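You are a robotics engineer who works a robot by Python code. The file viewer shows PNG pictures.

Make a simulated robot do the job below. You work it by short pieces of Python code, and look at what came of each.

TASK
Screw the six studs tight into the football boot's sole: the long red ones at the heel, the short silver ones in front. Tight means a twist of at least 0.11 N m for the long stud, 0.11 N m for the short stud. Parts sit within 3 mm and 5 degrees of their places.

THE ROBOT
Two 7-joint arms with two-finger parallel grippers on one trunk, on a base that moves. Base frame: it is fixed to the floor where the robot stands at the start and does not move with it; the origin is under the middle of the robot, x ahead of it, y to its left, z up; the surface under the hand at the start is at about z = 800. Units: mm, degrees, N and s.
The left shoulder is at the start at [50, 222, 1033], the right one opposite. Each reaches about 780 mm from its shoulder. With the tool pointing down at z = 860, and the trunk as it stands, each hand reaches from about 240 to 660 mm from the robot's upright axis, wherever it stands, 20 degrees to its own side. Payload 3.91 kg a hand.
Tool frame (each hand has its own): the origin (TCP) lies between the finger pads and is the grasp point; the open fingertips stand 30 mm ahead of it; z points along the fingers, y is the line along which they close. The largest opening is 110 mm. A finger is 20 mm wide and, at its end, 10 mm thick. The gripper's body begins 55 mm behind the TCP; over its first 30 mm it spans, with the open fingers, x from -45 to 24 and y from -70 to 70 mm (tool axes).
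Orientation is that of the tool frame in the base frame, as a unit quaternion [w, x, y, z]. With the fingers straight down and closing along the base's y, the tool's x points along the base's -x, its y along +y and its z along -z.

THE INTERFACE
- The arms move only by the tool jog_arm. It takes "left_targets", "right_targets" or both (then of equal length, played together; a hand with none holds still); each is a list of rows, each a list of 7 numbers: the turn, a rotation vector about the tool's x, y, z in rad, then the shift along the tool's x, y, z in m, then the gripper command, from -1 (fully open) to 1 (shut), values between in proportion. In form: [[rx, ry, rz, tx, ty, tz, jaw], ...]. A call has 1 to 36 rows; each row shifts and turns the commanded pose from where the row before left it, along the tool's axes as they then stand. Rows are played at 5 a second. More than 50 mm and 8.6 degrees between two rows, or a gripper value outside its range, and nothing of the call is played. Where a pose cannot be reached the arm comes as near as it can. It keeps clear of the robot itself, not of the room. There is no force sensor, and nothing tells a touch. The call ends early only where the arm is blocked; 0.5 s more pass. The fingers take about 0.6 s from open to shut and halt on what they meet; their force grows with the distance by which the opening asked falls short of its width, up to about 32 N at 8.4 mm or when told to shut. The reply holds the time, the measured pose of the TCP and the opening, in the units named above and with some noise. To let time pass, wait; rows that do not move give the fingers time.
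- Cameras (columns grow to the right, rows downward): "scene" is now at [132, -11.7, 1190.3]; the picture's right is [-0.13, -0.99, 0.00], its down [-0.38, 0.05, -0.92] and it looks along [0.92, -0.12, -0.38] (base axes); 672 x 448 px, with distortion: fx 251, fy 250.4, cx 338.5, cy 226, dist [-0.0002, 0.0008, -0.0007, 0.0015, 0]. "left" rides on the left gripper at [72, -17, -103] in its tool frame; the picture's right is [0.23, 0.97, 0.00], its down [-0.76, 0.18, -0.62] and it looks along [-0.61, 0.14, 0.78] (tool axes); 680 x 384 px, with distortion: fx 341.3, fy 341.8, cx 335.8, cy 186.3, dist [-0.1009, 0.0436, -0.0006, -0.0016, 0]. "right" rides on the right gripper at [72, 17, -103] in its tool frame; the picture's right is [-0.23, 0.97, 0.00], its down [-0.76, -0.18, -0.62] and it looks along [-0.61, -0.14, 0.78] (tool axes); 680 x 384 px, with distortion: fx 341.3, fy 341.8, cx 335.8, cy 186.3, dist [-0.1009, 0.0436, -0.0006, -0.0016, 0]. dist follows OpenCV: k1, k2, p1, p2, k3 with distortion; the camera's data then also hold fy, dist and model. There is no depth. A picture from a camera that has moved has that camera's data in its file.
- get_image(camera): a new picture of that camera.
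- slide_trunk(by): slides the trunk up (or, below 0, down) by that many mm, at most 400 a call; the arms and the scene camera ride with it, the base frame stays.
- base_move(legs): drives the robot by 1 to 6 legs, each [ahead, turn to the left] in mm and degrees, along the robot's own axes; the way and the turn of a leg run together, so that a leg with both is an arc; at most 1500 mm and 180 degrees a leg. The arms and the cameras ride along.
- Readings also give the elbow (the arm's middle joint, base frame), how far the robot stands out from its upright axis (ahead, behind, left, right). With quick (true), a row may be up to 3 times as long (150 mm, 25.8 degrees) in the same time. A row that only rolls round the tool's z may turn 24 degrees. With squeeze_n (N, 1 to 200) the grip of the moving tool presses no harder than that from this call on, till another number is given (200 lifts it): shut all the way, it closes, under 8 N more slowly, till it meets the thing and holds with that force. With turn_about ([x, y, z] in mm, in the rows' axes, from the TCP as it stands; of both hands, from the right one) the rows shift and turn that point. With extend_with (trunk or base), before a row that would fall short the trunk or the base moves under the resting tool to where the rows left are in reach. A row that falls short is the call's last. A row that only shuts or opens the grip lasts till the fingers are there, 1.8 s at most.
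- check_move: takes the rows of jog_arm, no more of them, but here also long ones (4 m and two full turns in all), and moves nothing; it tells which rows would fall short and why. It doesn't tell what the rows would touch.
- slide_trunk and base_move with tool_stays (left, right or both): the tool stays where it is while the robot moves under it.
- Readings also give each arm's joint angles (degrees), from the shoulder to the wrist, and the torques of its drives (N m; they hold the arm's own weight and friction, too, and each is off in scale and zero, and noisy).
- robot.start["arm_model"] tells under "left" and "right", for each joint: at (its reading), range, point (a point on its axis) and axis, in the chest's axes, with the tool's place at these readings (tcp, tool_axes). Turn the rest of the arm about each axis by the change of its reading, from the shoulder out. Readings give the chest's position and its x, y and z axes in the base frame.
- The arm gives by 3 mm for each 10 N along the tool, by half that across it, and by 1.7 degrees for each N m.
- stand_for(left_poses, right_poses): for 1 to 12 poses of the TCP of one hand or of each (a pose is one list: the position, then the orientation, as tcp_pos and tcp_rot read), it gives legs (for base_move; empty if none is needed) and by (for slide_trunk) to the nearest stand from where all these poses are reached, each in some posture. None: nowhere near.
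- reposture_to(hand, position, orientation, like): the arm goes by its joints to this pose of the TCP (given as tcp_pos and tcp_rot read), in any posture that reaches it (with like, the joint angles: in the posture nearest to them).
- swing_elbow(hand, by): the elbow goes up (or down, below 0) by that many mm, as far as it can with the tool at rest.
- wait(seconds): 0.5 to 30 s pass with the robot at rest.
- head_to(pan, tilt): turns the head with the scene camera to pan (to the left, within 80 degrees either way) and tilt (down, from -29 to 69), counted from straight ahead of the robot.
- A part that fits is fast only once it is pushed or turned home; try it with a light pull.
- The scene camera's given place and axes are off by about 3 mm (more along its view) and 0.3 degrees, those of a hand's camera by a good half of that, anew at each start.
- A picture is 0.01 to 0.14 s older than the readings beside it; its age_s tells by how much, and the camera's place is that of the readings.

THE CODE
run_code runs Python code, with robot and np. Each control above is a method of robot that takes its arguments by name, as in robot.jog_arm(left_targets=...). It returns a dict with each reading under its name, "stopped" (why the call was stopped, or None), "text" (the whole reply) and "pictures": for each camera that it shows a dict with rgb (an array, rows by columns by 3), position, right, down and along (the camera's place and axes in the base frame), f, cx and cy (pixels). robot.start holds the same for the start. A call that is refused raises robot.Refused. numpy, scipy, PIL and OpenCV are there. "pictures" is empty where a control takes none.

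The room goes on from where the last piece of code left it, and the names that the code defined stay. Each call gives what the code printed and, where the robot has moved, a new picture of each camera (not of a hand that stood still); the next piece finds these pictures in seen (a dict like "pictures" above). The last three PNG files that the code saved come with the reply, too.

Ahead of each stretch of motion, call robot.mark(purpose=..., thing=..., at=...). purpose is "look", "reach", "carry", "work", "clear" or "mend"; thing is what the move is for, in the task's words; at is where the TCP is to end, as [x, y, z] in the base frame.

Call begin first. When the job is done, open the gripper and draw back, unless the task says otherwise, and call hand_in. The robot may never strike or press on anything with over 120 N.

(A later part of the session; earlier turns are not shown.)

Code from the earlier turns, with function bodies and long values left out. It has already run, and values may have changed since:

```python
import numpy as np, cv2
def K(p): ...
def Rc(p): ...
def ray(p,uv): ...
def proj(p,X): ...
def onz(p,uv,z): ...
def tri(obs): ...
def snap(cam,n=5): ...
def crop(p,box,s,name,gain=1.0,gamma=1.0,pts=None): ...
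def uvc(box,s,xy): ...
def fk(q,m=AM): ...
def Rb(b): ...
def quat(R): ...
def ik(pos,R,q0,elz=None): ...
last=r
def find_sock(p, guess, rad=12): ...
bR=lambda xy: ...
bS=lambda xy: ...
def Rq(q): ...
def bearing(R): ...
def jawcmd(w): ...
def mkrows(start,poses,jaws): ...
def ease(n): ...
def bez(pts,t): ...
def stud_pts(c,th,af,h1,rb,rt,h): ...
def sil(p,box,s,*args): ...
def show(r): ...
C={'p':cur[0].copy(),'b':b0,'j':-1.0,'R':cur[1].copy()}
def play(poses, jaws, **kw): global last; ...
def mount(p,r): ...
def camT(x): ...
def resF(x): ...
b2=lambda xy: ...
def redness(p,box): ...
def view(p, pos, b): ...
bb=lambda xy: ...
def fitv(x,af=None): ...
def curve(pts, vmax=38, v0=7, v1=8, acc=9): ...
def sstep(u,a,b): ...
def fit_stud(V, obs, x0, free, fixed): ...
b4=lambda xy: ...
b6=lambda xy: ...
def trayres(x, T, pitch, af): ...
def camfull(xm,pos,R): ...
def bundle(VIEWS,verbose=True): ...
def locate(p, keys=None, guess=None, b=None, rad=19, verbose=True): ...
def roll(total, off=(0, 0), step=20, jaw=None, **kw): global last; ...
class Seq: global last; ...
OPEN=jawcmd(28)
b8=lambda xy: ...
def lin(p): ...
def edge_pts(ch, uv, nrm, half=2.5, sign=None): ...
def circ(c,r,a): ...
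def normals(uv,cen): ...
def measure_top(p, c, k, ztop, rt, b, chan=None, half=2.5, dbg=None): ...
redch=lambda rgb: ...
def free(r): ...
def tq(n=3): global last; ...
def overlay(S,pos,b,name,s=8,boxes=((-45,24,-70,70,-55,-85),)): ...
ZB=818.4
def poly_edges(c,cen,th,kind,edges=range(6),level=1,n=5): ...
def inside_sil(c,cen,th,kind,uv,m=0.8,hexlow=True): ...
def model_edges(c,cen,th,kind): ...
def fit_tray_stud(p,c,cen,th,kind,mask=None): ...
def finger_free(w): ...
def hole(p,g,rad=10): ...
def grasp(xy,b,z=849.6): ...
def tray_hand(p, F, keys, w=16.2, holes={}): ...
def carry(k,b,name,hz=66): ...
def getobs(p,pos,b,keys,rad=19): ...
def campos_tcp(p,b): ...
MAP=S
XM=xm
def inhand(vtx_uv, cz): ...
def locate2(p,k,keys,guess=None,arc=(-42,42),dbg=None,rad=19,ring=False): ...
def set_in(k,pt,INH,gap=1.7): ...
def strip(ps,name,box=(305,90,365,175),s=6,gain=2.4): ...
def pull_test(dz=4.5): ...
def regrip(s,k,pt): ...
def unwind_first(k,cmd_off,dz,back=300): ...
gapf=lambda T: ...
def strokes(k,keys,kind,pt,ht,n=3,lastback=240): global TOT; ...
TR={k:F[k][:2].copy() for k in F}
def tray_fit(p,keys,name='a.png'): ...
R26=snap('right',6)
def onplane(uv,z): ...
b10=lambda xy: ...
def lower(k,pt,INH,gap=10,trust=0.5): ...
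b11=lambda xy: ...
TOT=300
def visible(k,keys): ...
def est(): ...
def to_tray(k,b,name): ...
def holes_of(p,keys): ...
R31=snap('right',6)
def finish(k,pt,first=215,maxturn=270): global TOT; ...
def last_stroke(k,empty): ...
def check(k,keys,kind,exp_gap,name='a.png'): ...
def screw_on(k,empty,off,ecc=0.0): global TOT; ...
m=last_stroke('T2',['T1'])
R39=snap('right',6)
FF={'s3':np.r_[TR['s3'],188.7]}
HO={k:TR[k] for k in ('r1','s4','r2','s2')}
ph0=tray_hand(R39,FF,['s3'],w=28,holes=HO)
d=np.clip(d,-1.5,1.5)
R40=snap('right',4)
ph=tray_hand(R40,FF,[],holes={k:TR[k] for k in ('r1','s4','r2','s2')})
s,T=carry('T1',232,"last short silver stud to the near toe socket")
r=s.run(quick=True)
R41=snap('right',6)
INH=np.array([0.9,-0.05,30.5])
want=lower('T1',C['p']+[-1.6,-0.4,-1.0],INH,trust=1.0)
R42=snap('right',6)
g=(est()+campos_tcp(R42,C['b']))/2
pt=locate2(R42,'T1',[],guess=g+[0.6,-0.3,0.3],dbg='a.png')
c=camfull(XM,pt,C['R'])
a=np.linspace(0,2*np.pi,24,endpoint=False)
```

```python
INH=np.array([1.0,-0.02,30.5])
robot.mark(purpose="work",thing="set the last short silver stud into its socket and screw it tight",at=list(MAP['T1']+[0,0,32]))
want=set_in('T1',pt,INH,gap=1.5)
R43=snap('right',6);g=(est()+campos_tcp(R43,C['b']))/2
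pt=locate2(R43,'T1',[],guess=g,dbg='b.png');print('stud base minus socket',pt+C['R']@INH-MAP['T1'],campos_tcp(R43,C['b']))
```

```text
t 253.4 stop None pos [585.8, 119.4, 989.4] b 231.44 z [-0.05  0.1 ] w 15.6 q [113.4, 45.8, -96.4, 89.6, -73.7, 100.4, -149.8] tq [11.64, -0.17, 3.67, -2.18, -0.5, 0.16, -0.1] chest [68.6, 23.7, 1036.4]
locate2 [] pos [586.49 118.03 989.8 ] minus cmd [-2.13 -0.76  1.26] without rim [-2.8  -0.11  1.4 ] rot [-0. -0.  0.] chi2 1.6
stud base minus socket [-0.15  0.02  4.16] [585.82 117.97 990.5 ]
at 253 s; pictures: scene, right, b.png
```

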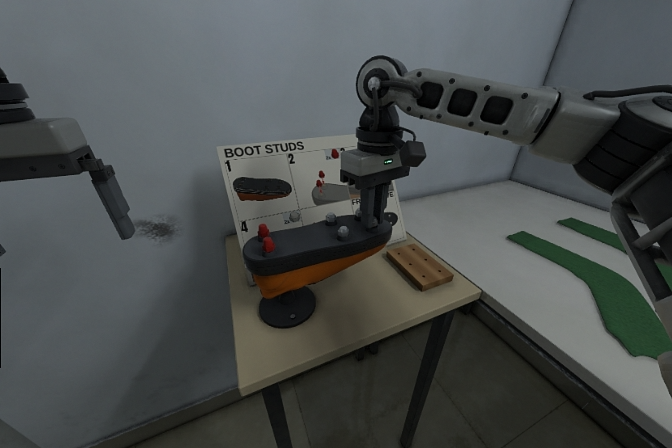

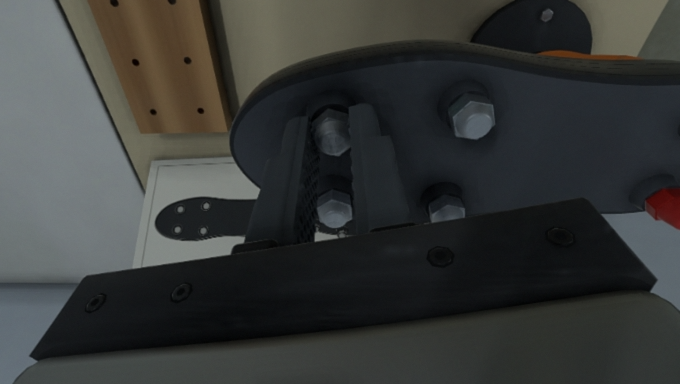

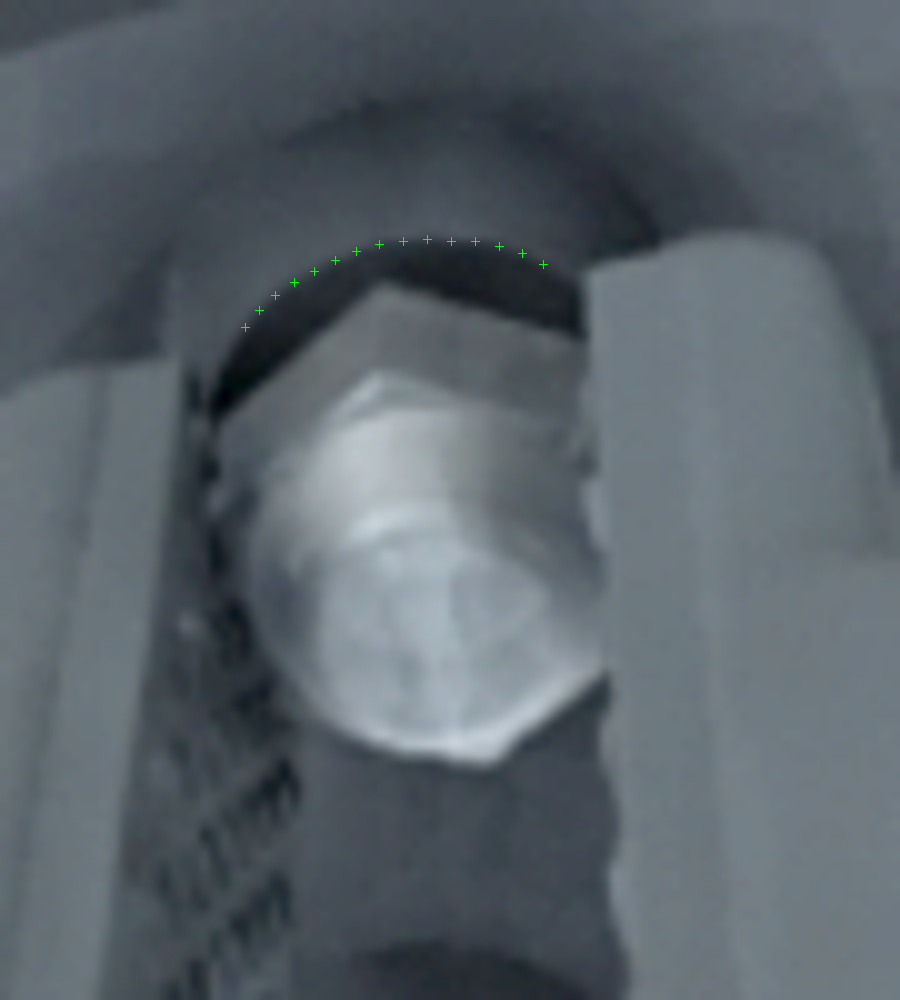

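```python
ok=screw_on('T1',[],np.array([-1.6,-0.7,-1.0]),1.0)
print(ok,TOT,C['b'])
```

```text
t 256.5 stop None pos [585.7, 118.2, 988.8] b 291.86 z [0.13 0.19] w 15.6 q [132.6, 40.5, -125.1, 89.9, -59.0, 86.3, 143.9] tq [11.34, -1.51, 3.01, -3.51, -0.34, 0.09, -0.05] chest [69.4, 22.9, 1034.3]
t 257.1 stop None pos [585.8, 118.2, 988.8] b 291.60 z [-0.19  0.13] w 15.6 q [132.6, 40.4, -125.0, 89.7, -58.8, 86.5, 143.9] tq [15.35, -2.37, 5.68, -5.19, -0.51, 0.21, -0.13] chest [69.9, 22.9, 1034.1]
boss shift in picture under the pull (px) [-0.25  0.  ] score 0.99
t 261.1 stop None pos [587.8, 118.7, 985.7] b 231.95 z [0. 0.] w 27.6 q [111.4, 46.0, -93.8, 89.9, -75.1, 101.6, -149.8] tq [12.44, -0.93, 5.28, -2.51, 0.06, 0.04, -0.14] chest [69.8, 22.9, 1034.6]
locate2 [] pos [586.95 117.8  986.23] minus cmd [-0.68 -0.11 -2.12] without rim [-0.47 -0.12 -1.89] rot [ 0.  0. -0.] chi2 0.8
TOT 300 top above socket 16.31 rim ref 0.16 expected gap 2.53
t 264.6 stop None pos [585.6, 117.9, 985.5] b 291.51 z [0.03 0.25] w 15.9 q [131.4, 41.5, -123.2, 90.4, -60.3, 87.0, 145.0] tq [15.5, -2.19, 5.49, -4.29, -0.2, 0.51, -0.04] chest [69.3, 23.1, 1033.2]
t 268.1 stop None pos [585.3, 117.6, 987.1] b 231.59 z [-0.15  0.31] w 27.7 q [112.0, 46.4, -94.3, 90.4, -74.5, 101.3, -149.3] tq [12.56, -1.13, 5.16, -1.95, 0.11, 0.0, -0.08] chest [69.2, 24.3, 1033.8]
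locate2 [] pos [585.04 115.95 988.1 ] minus cmd [-1.68 -1.36 -1.36] without rim [-1.76 -1.13 -1.16] rot [ 0. -0.  0.] chi2 1.4
TOT 600 top above socket 15.67 rim ref 0.18 expected gap 1.87
t 271.8 stop None pos [586.4, 116.7, 986.3] b 291.19 z [-0.07 -0.51] w 15.6 q [131.9, 40.7, -124.1, 89.6, -59.6, 87.4, 144.7] tq [14.18, -2.44, 5.61, -4.02, -0.17, -0.82, -0.05] chest [69.2, 22.7, 1031.0]
t 275.3 stop None pos [585.6, 119.4, 987.1] b 231.80 z [0. 0.] w 27.9 q [111.2, 46.0, -93.4, 89.7, -75.2, 101.8, -149.5] tq [13.4, -1.9, 4.91, -2.39, 0.11, 0.19, -0.05] chest [70.7, 23.3, 1034.1]
locate2 [] pos [586.74 117.64 987.44] minus cmd [-0.98 -0.93 -1.26] without rim [-2.31  0.31 -1.26] rot [-0. -0.  0.] chi2 2.2
TOT 900 top above socket 15.38 rim ref 0.16 expected gap 1.20
t 279.6 stop None pos [585.4, 118.3, 986.4] b 291.76 z [-0.03  0.16] w 15.9 q [131.8, 41.1, -123.7, 90.0, -59.7, 86.9, 144.5] tq [15.73, -2.68, 6.36, -5.0, -0.11, 0.36, -0.14] chest [70.5, 23.2, 1033.2]
t 283.3 stop None pos [585.0, 118.6, 987.1] b 171.51 z [0.02 0.23] w 27.8 q [114.6, 45.9, -98.1, 90.2, -72.9, 99.5, -89.7] tq [12.53, -1.12, 4.98, -1.79, -0.01, 0.01, -0.06] chest [68.6, 23.4, 1032.7]
True 1200 171.99999999999991
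at 283 s; pictures: scene, right, a.png, b.png, c.png
```

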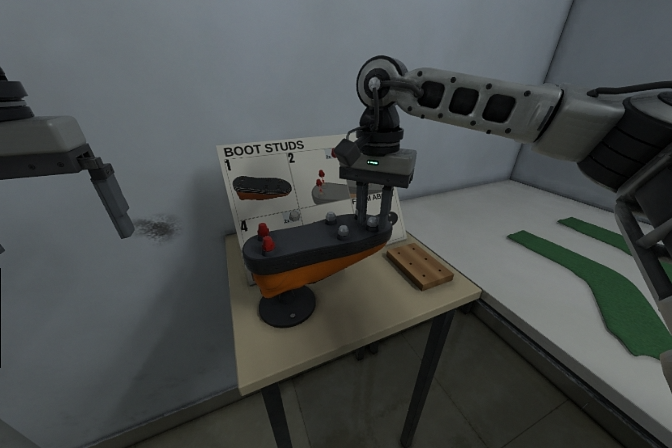

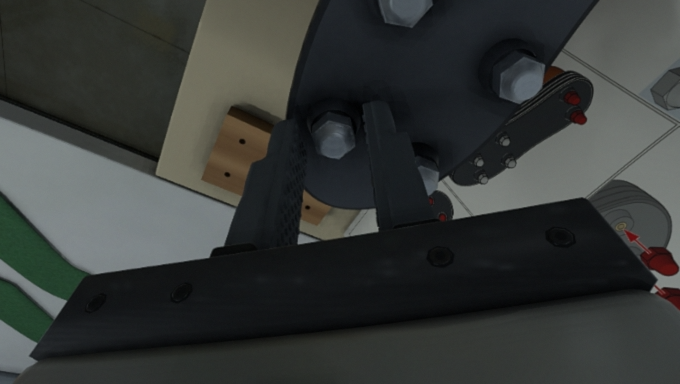

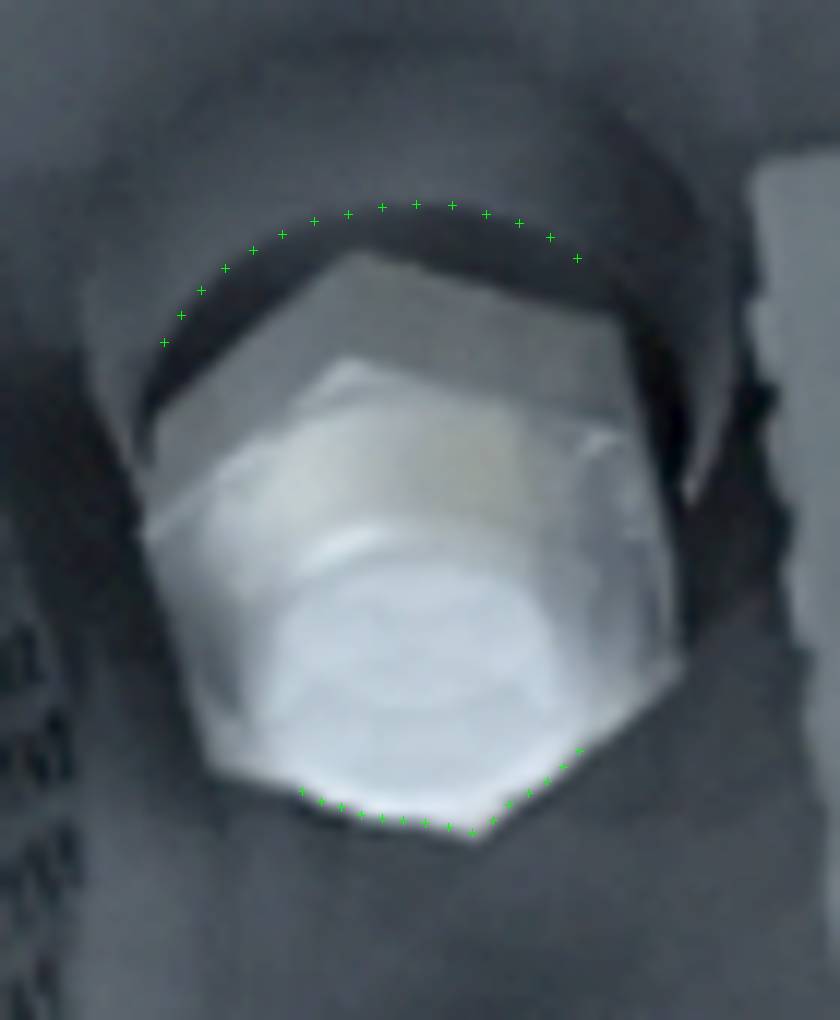

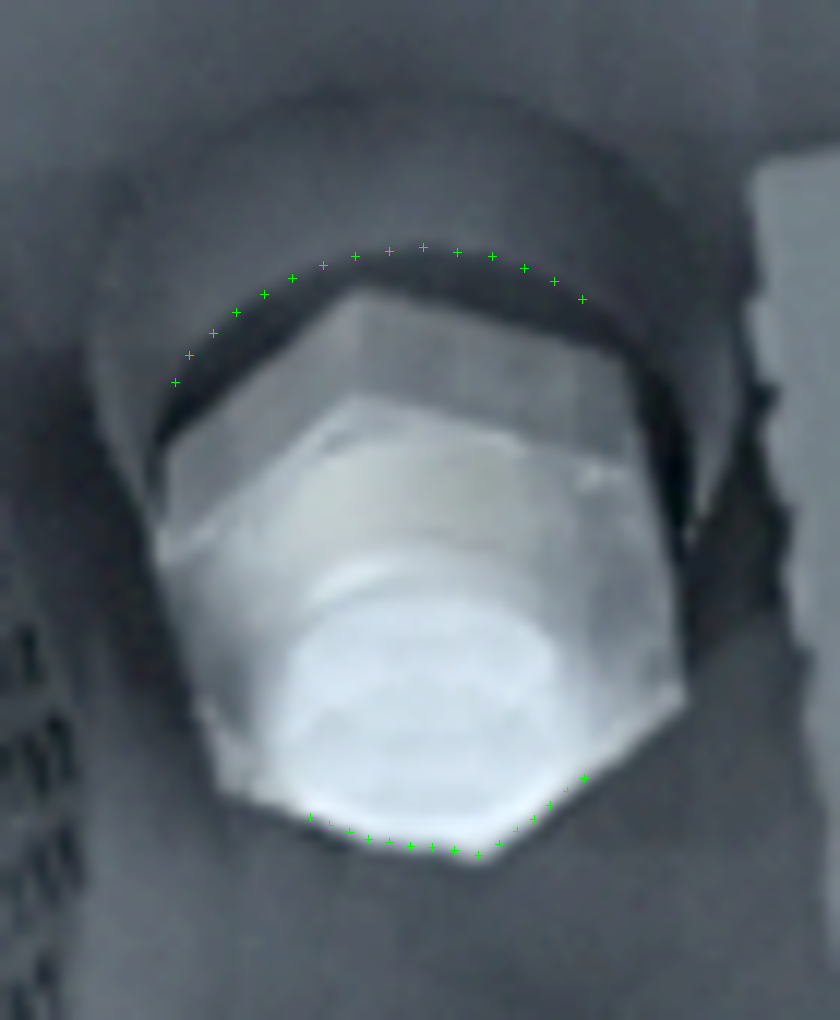

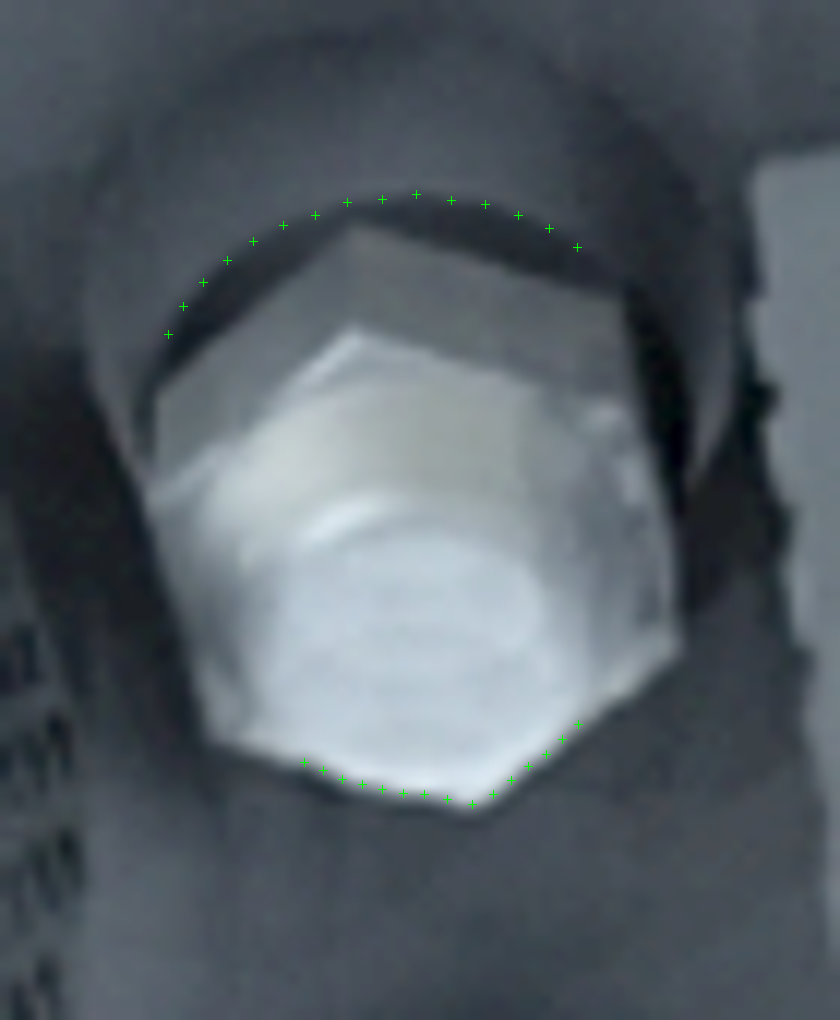

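```python
m=last_stroke('T1',[])
assert m>0.15
p0=C['p'].copy();end=np.array([588,72,1075.])
robot.mark(purpose="clear",thing="boot with its six studs",at=list(end))
X,u=curve([p0,p0+[0,0,14],p0+[0,0,34],[588,100,1052],end],vmax=26)
s=Seq().add(j=OPEN)
for p,t in zip(X,u): s.add(p=p,j=jawcmd(28+82*sstep(t,0.3,0.9)))
r=s.run()
RF=snap('right',6);SF=snap('scene',8)
crop(SF,(225,190,475,335),6,'a.png',1.6,0.8)
crop(RF,(180,0,520,240),4,'b.png',2.2,0.75)
print(r['text'])
```

```text
locate2 [] pos [585.46 117.66 987.25] minus cmd [-1.55 -0.48 -1.35] without rim [-2.05  0.54 -1.6 ] rot [-0. -0. -0.] chi2 2.2
t 286.3 stop None pos [586.3, 118.2, 985.4] b 316.42 z [-0.15 -0.06] w 15.9 q [129.3, 42.1, -120.0, 89.8, -62.0, 89.0, 120.7] tq [14.21, -3.03, 5.86, -3.23, 0.37, -0.6, -0.15] chest [68.6, 23.2, 1032.6]
t 287.0 stop None pos [586.0, 118.2, 985.4] b 296.66 z [-0.02 -0.26] w 15.9 q [130.5, 41.4, -122.0, 89.8, -60.8, 88.2, 139.9] tq [14.21, -3.15, 5.59, -3.66, 0.21, -0.5, 0.1] chest [68.7, 23.1, 1032.6]
TOT 1435
t 287.5 stop None pos [585.8, 117.5, 985.8] b 286.51 z [ 0.18 -0.14] w 16.3 q [131.3, 41.2, -123.1, 90.1, -60.4, 87.4, 150.1] tq [13.32, -2.53, 5.77, -4.08, 0.34, -0.32, 0.34] chest [68.8, 23.3, 1032.6]
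TOT 1446
tq7 [0.28] mean 0.280 w 16.3
twist about 0.39 N m
t 290.2 stop None pos [584.8, 73.9, 1072.5] b 285.37 z [0.14 0.18] w 109.9 q [141.2, 44.4, -121.5, 85.8, -56.4, 100.0, 146.4] tq [11.28, -3.96, 4.25, -3.68, -0.03, 0.12, -0.11] chest [68.5, 23.2, 1032.6]
time: 290.2
left_tcp_pos: [337.5, 438.3, 1046.8]
left_tcp_rot: [0.0, -0.32, 0.948, 0.0]
left_grip_width: 110.2
left_joint angles: [106.5, 33.1, -75.1, 83.0, -78.0, 115.0, -125.5]
left_joint torques: [12.89, -0.29, 4.69, -1.95, 0.14, 0.27, 0.01]
left_elbow: [81.7, 495.2, 1112.9]
right_tcp_pos: [584.8, 73.9, 1072.5]
right_tcp_rot: [-0.002, 0.795, -0.606, 0.0]
right_grip_width: 109.9
right_joint angles: [141.2, 44.4, -121.5, 85.8, -56.4, 100.0, 146.4]
right_joint torques: [11.28, -3.96, 4.25, -3.68, -0.03, 0.12, -0.11]
right_elbow: [479.3, -189.8, 1202.6]
right joints allow a turn about the tool's z of: [30.0, -320.0]
trunk travel left (down, up): [-275.0, 207.0]
robot x, y, heading: [69.2, 22.2, 37.6]
stands out: [512.0, 293.0, 438.0, 491.0]
chest position: [68.5, 23.2, 1032.6]
chest axes: [[0.7955, 0.6059, 0.0001], [-0.6059, 0.7955, 0.0001], [0.0, -0.0002, 1.0]]
head pan, tilt: [-21.9, 30.0]
at 290 s; pictures: scene, right, c.png, a.png, b.png
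```

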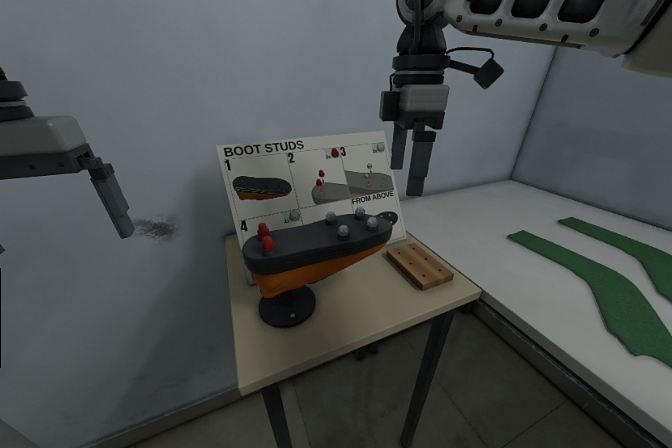

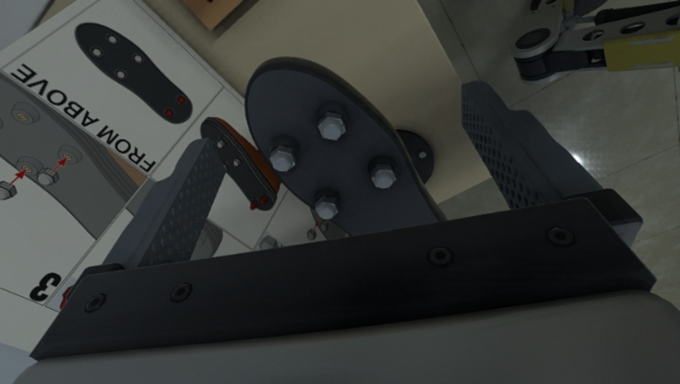

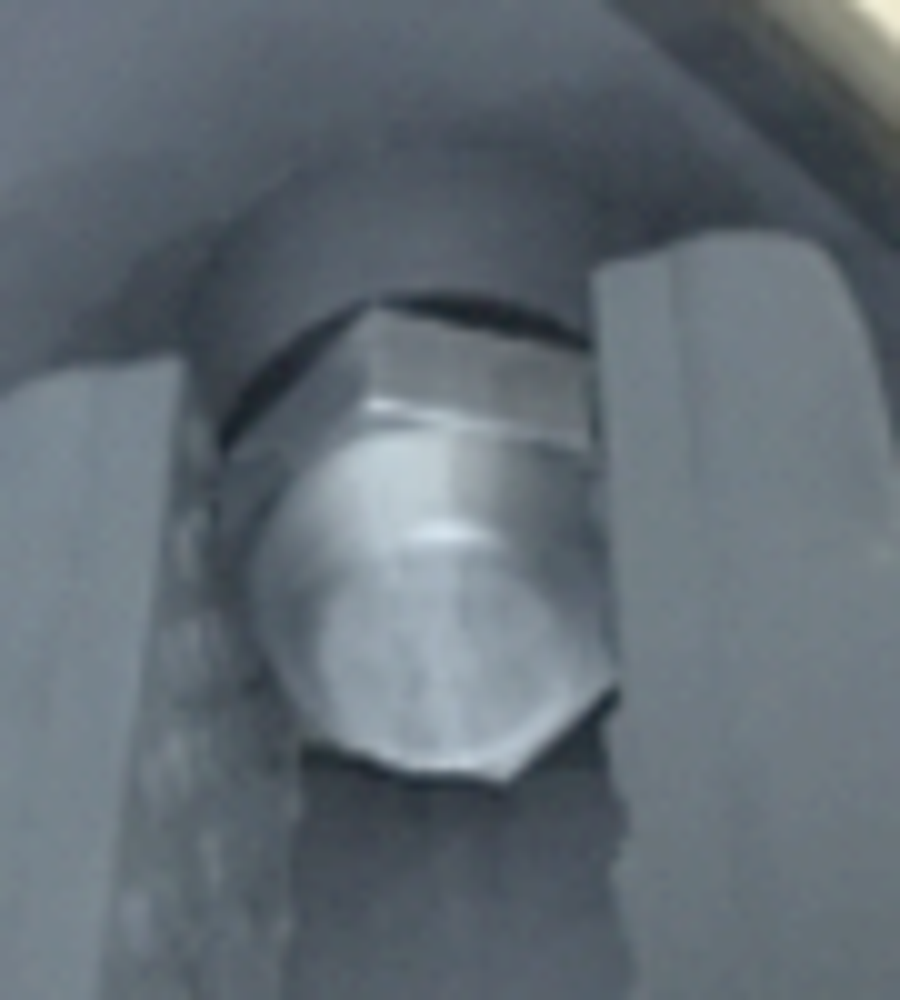

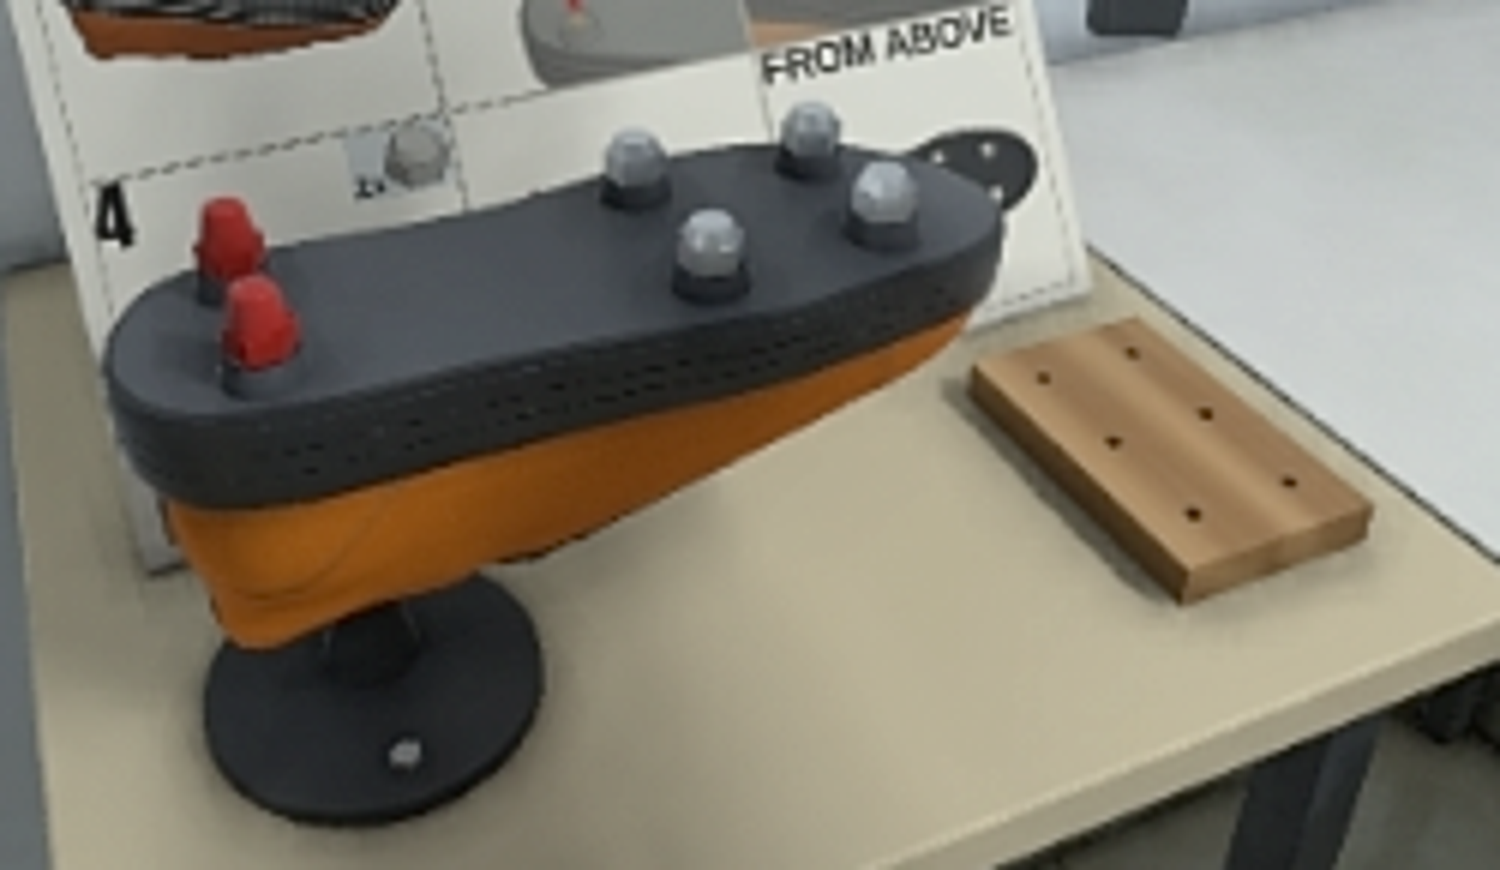

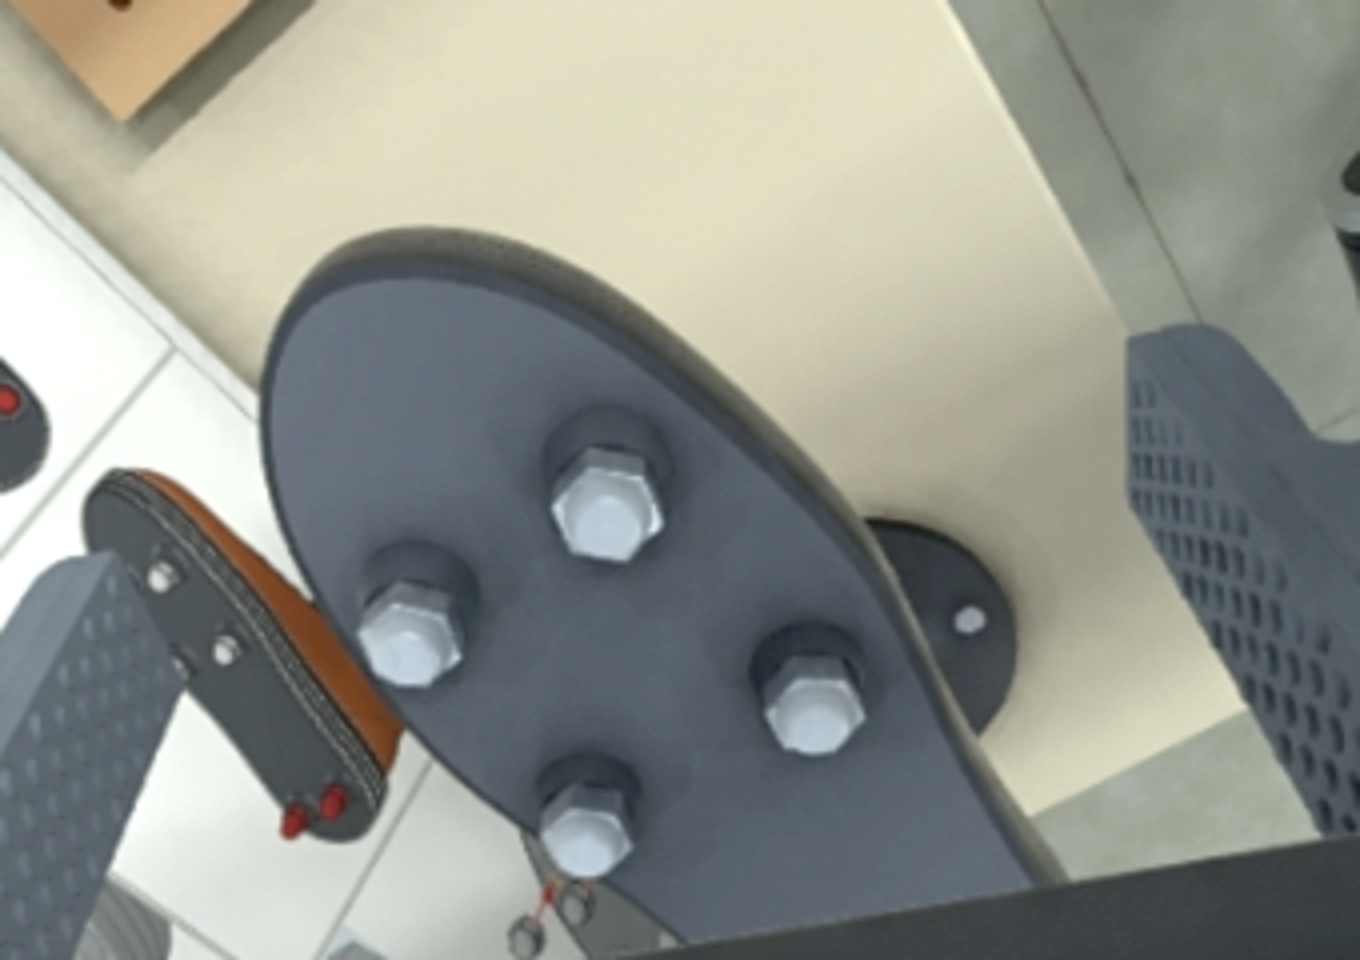

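```python
def hexoverlay(p,pos,b,items,box,s,name):
    c=camfull(XM,np.array(pos),Rb(b));P=[]
    for k,th,h in items:
        a=np.radians(th+60*np.arange(6));P.append(proj(c,circ(MAP[k]+[0,0,h],9.8,a)))
    crop(p,box,s,name,2.2,0.75,pts=np.vstack(P))
hexoverlay(RF,(est()+campos_tcp(RF,C['b']))/2+[0.6,-0.5,0],C['b']-0.4,[('M2',232,7.4),('M1',240,7.4),('T2',226,7.4),('T1',232,7.4)],(260,100,410,230),8,'a.png')
hexoverlay(R26,[586.85,194.73,1020.05],232.1,[('H2',250,8.8),('H1',250,8.8)],(540,60,620,135),12,'b.png')
hexoverlay(R31,[542.59,159.22,1020.48],240,[('H2',250,8.8),('H1',250,8.8)],(510,110,590,185),12,'c.png')
```

```text
at 290 s; pictures: a.png, b.png, c.png
```

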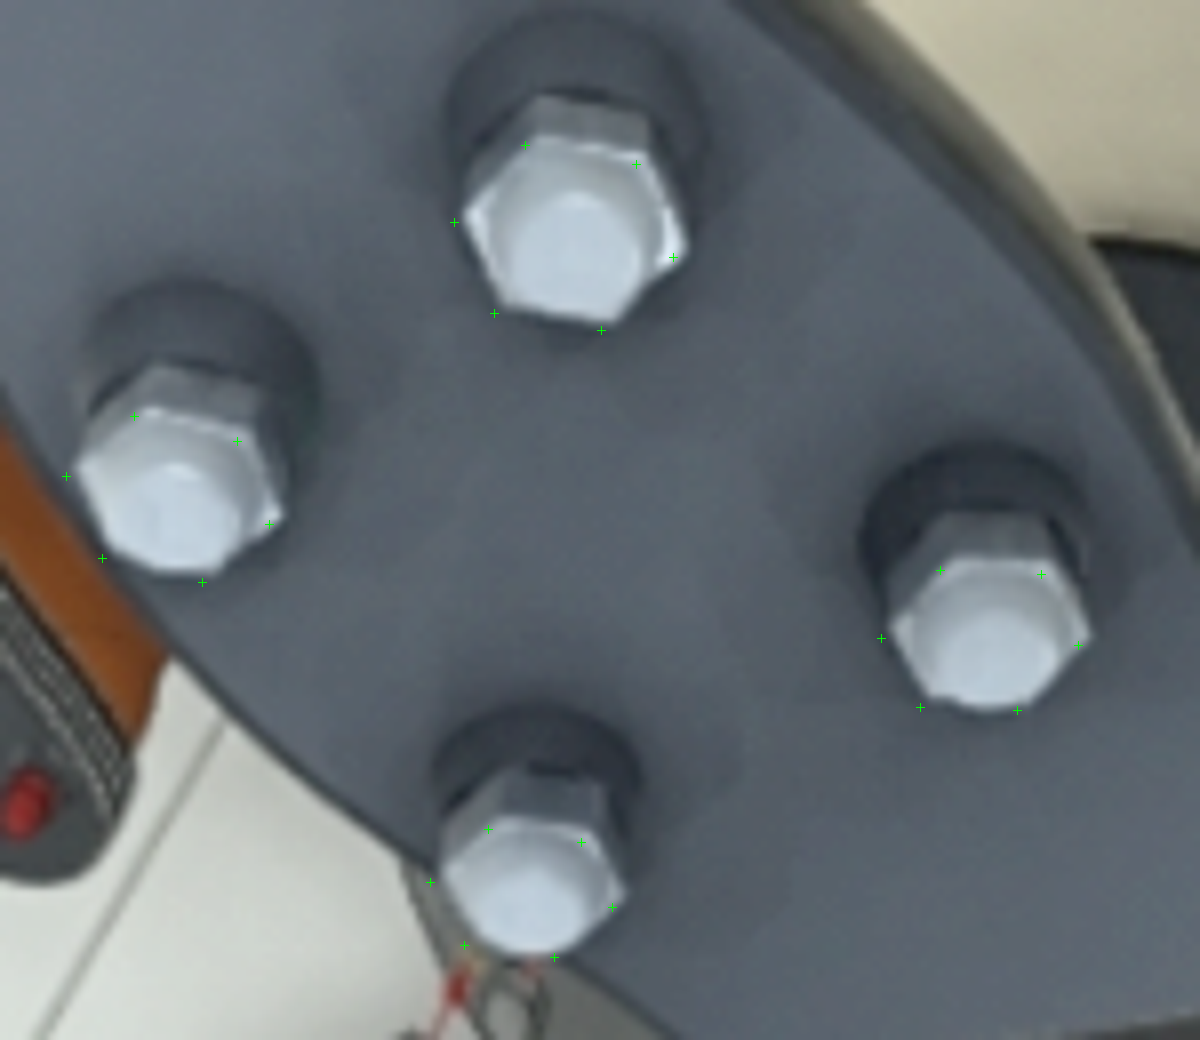

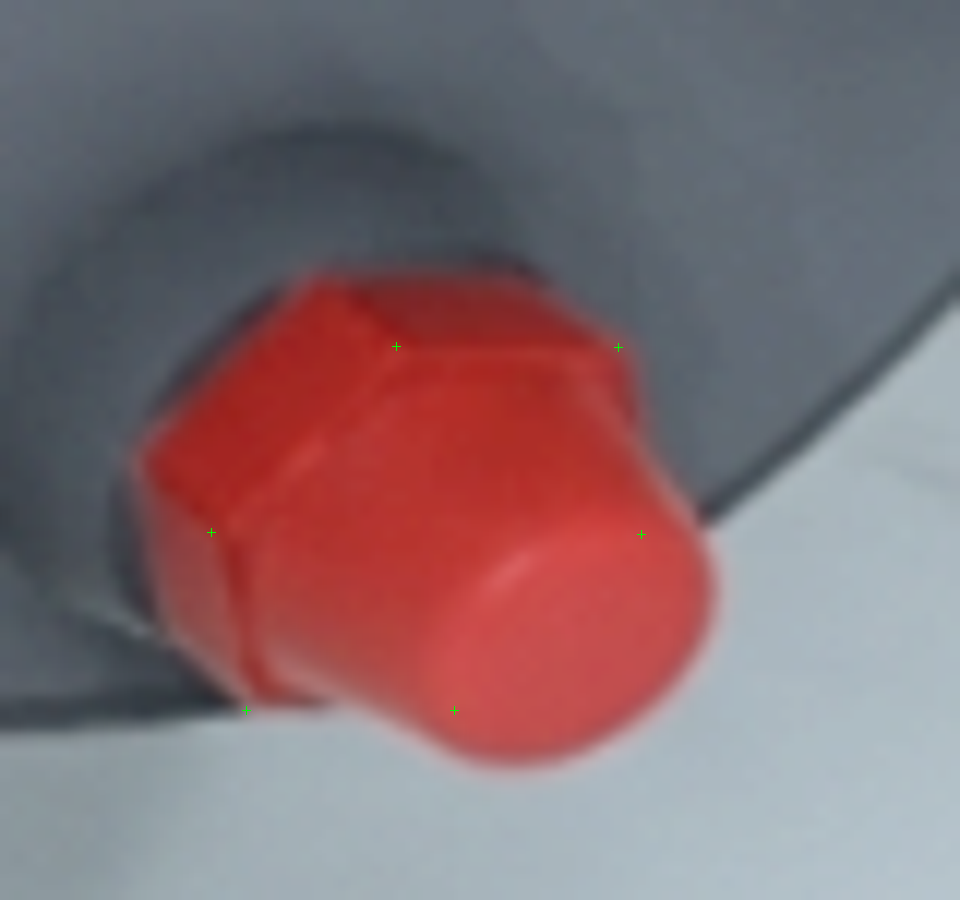

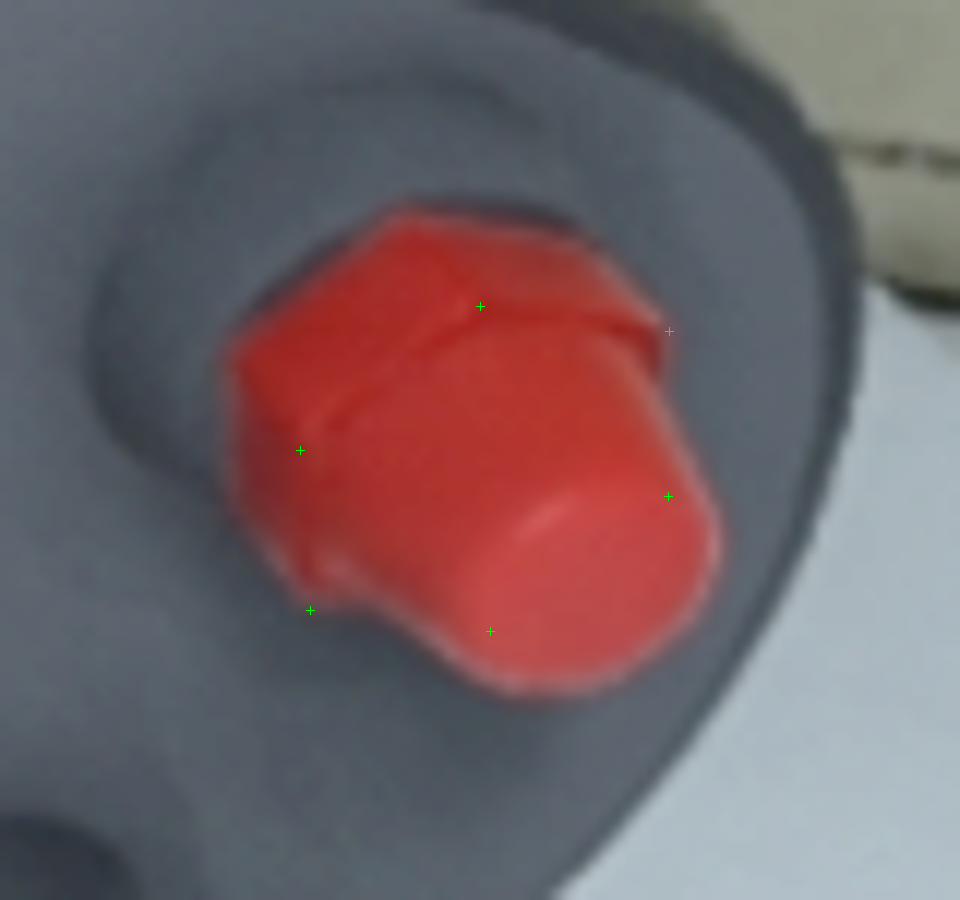

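Request:
hand_in()

```text
Handed in.
```

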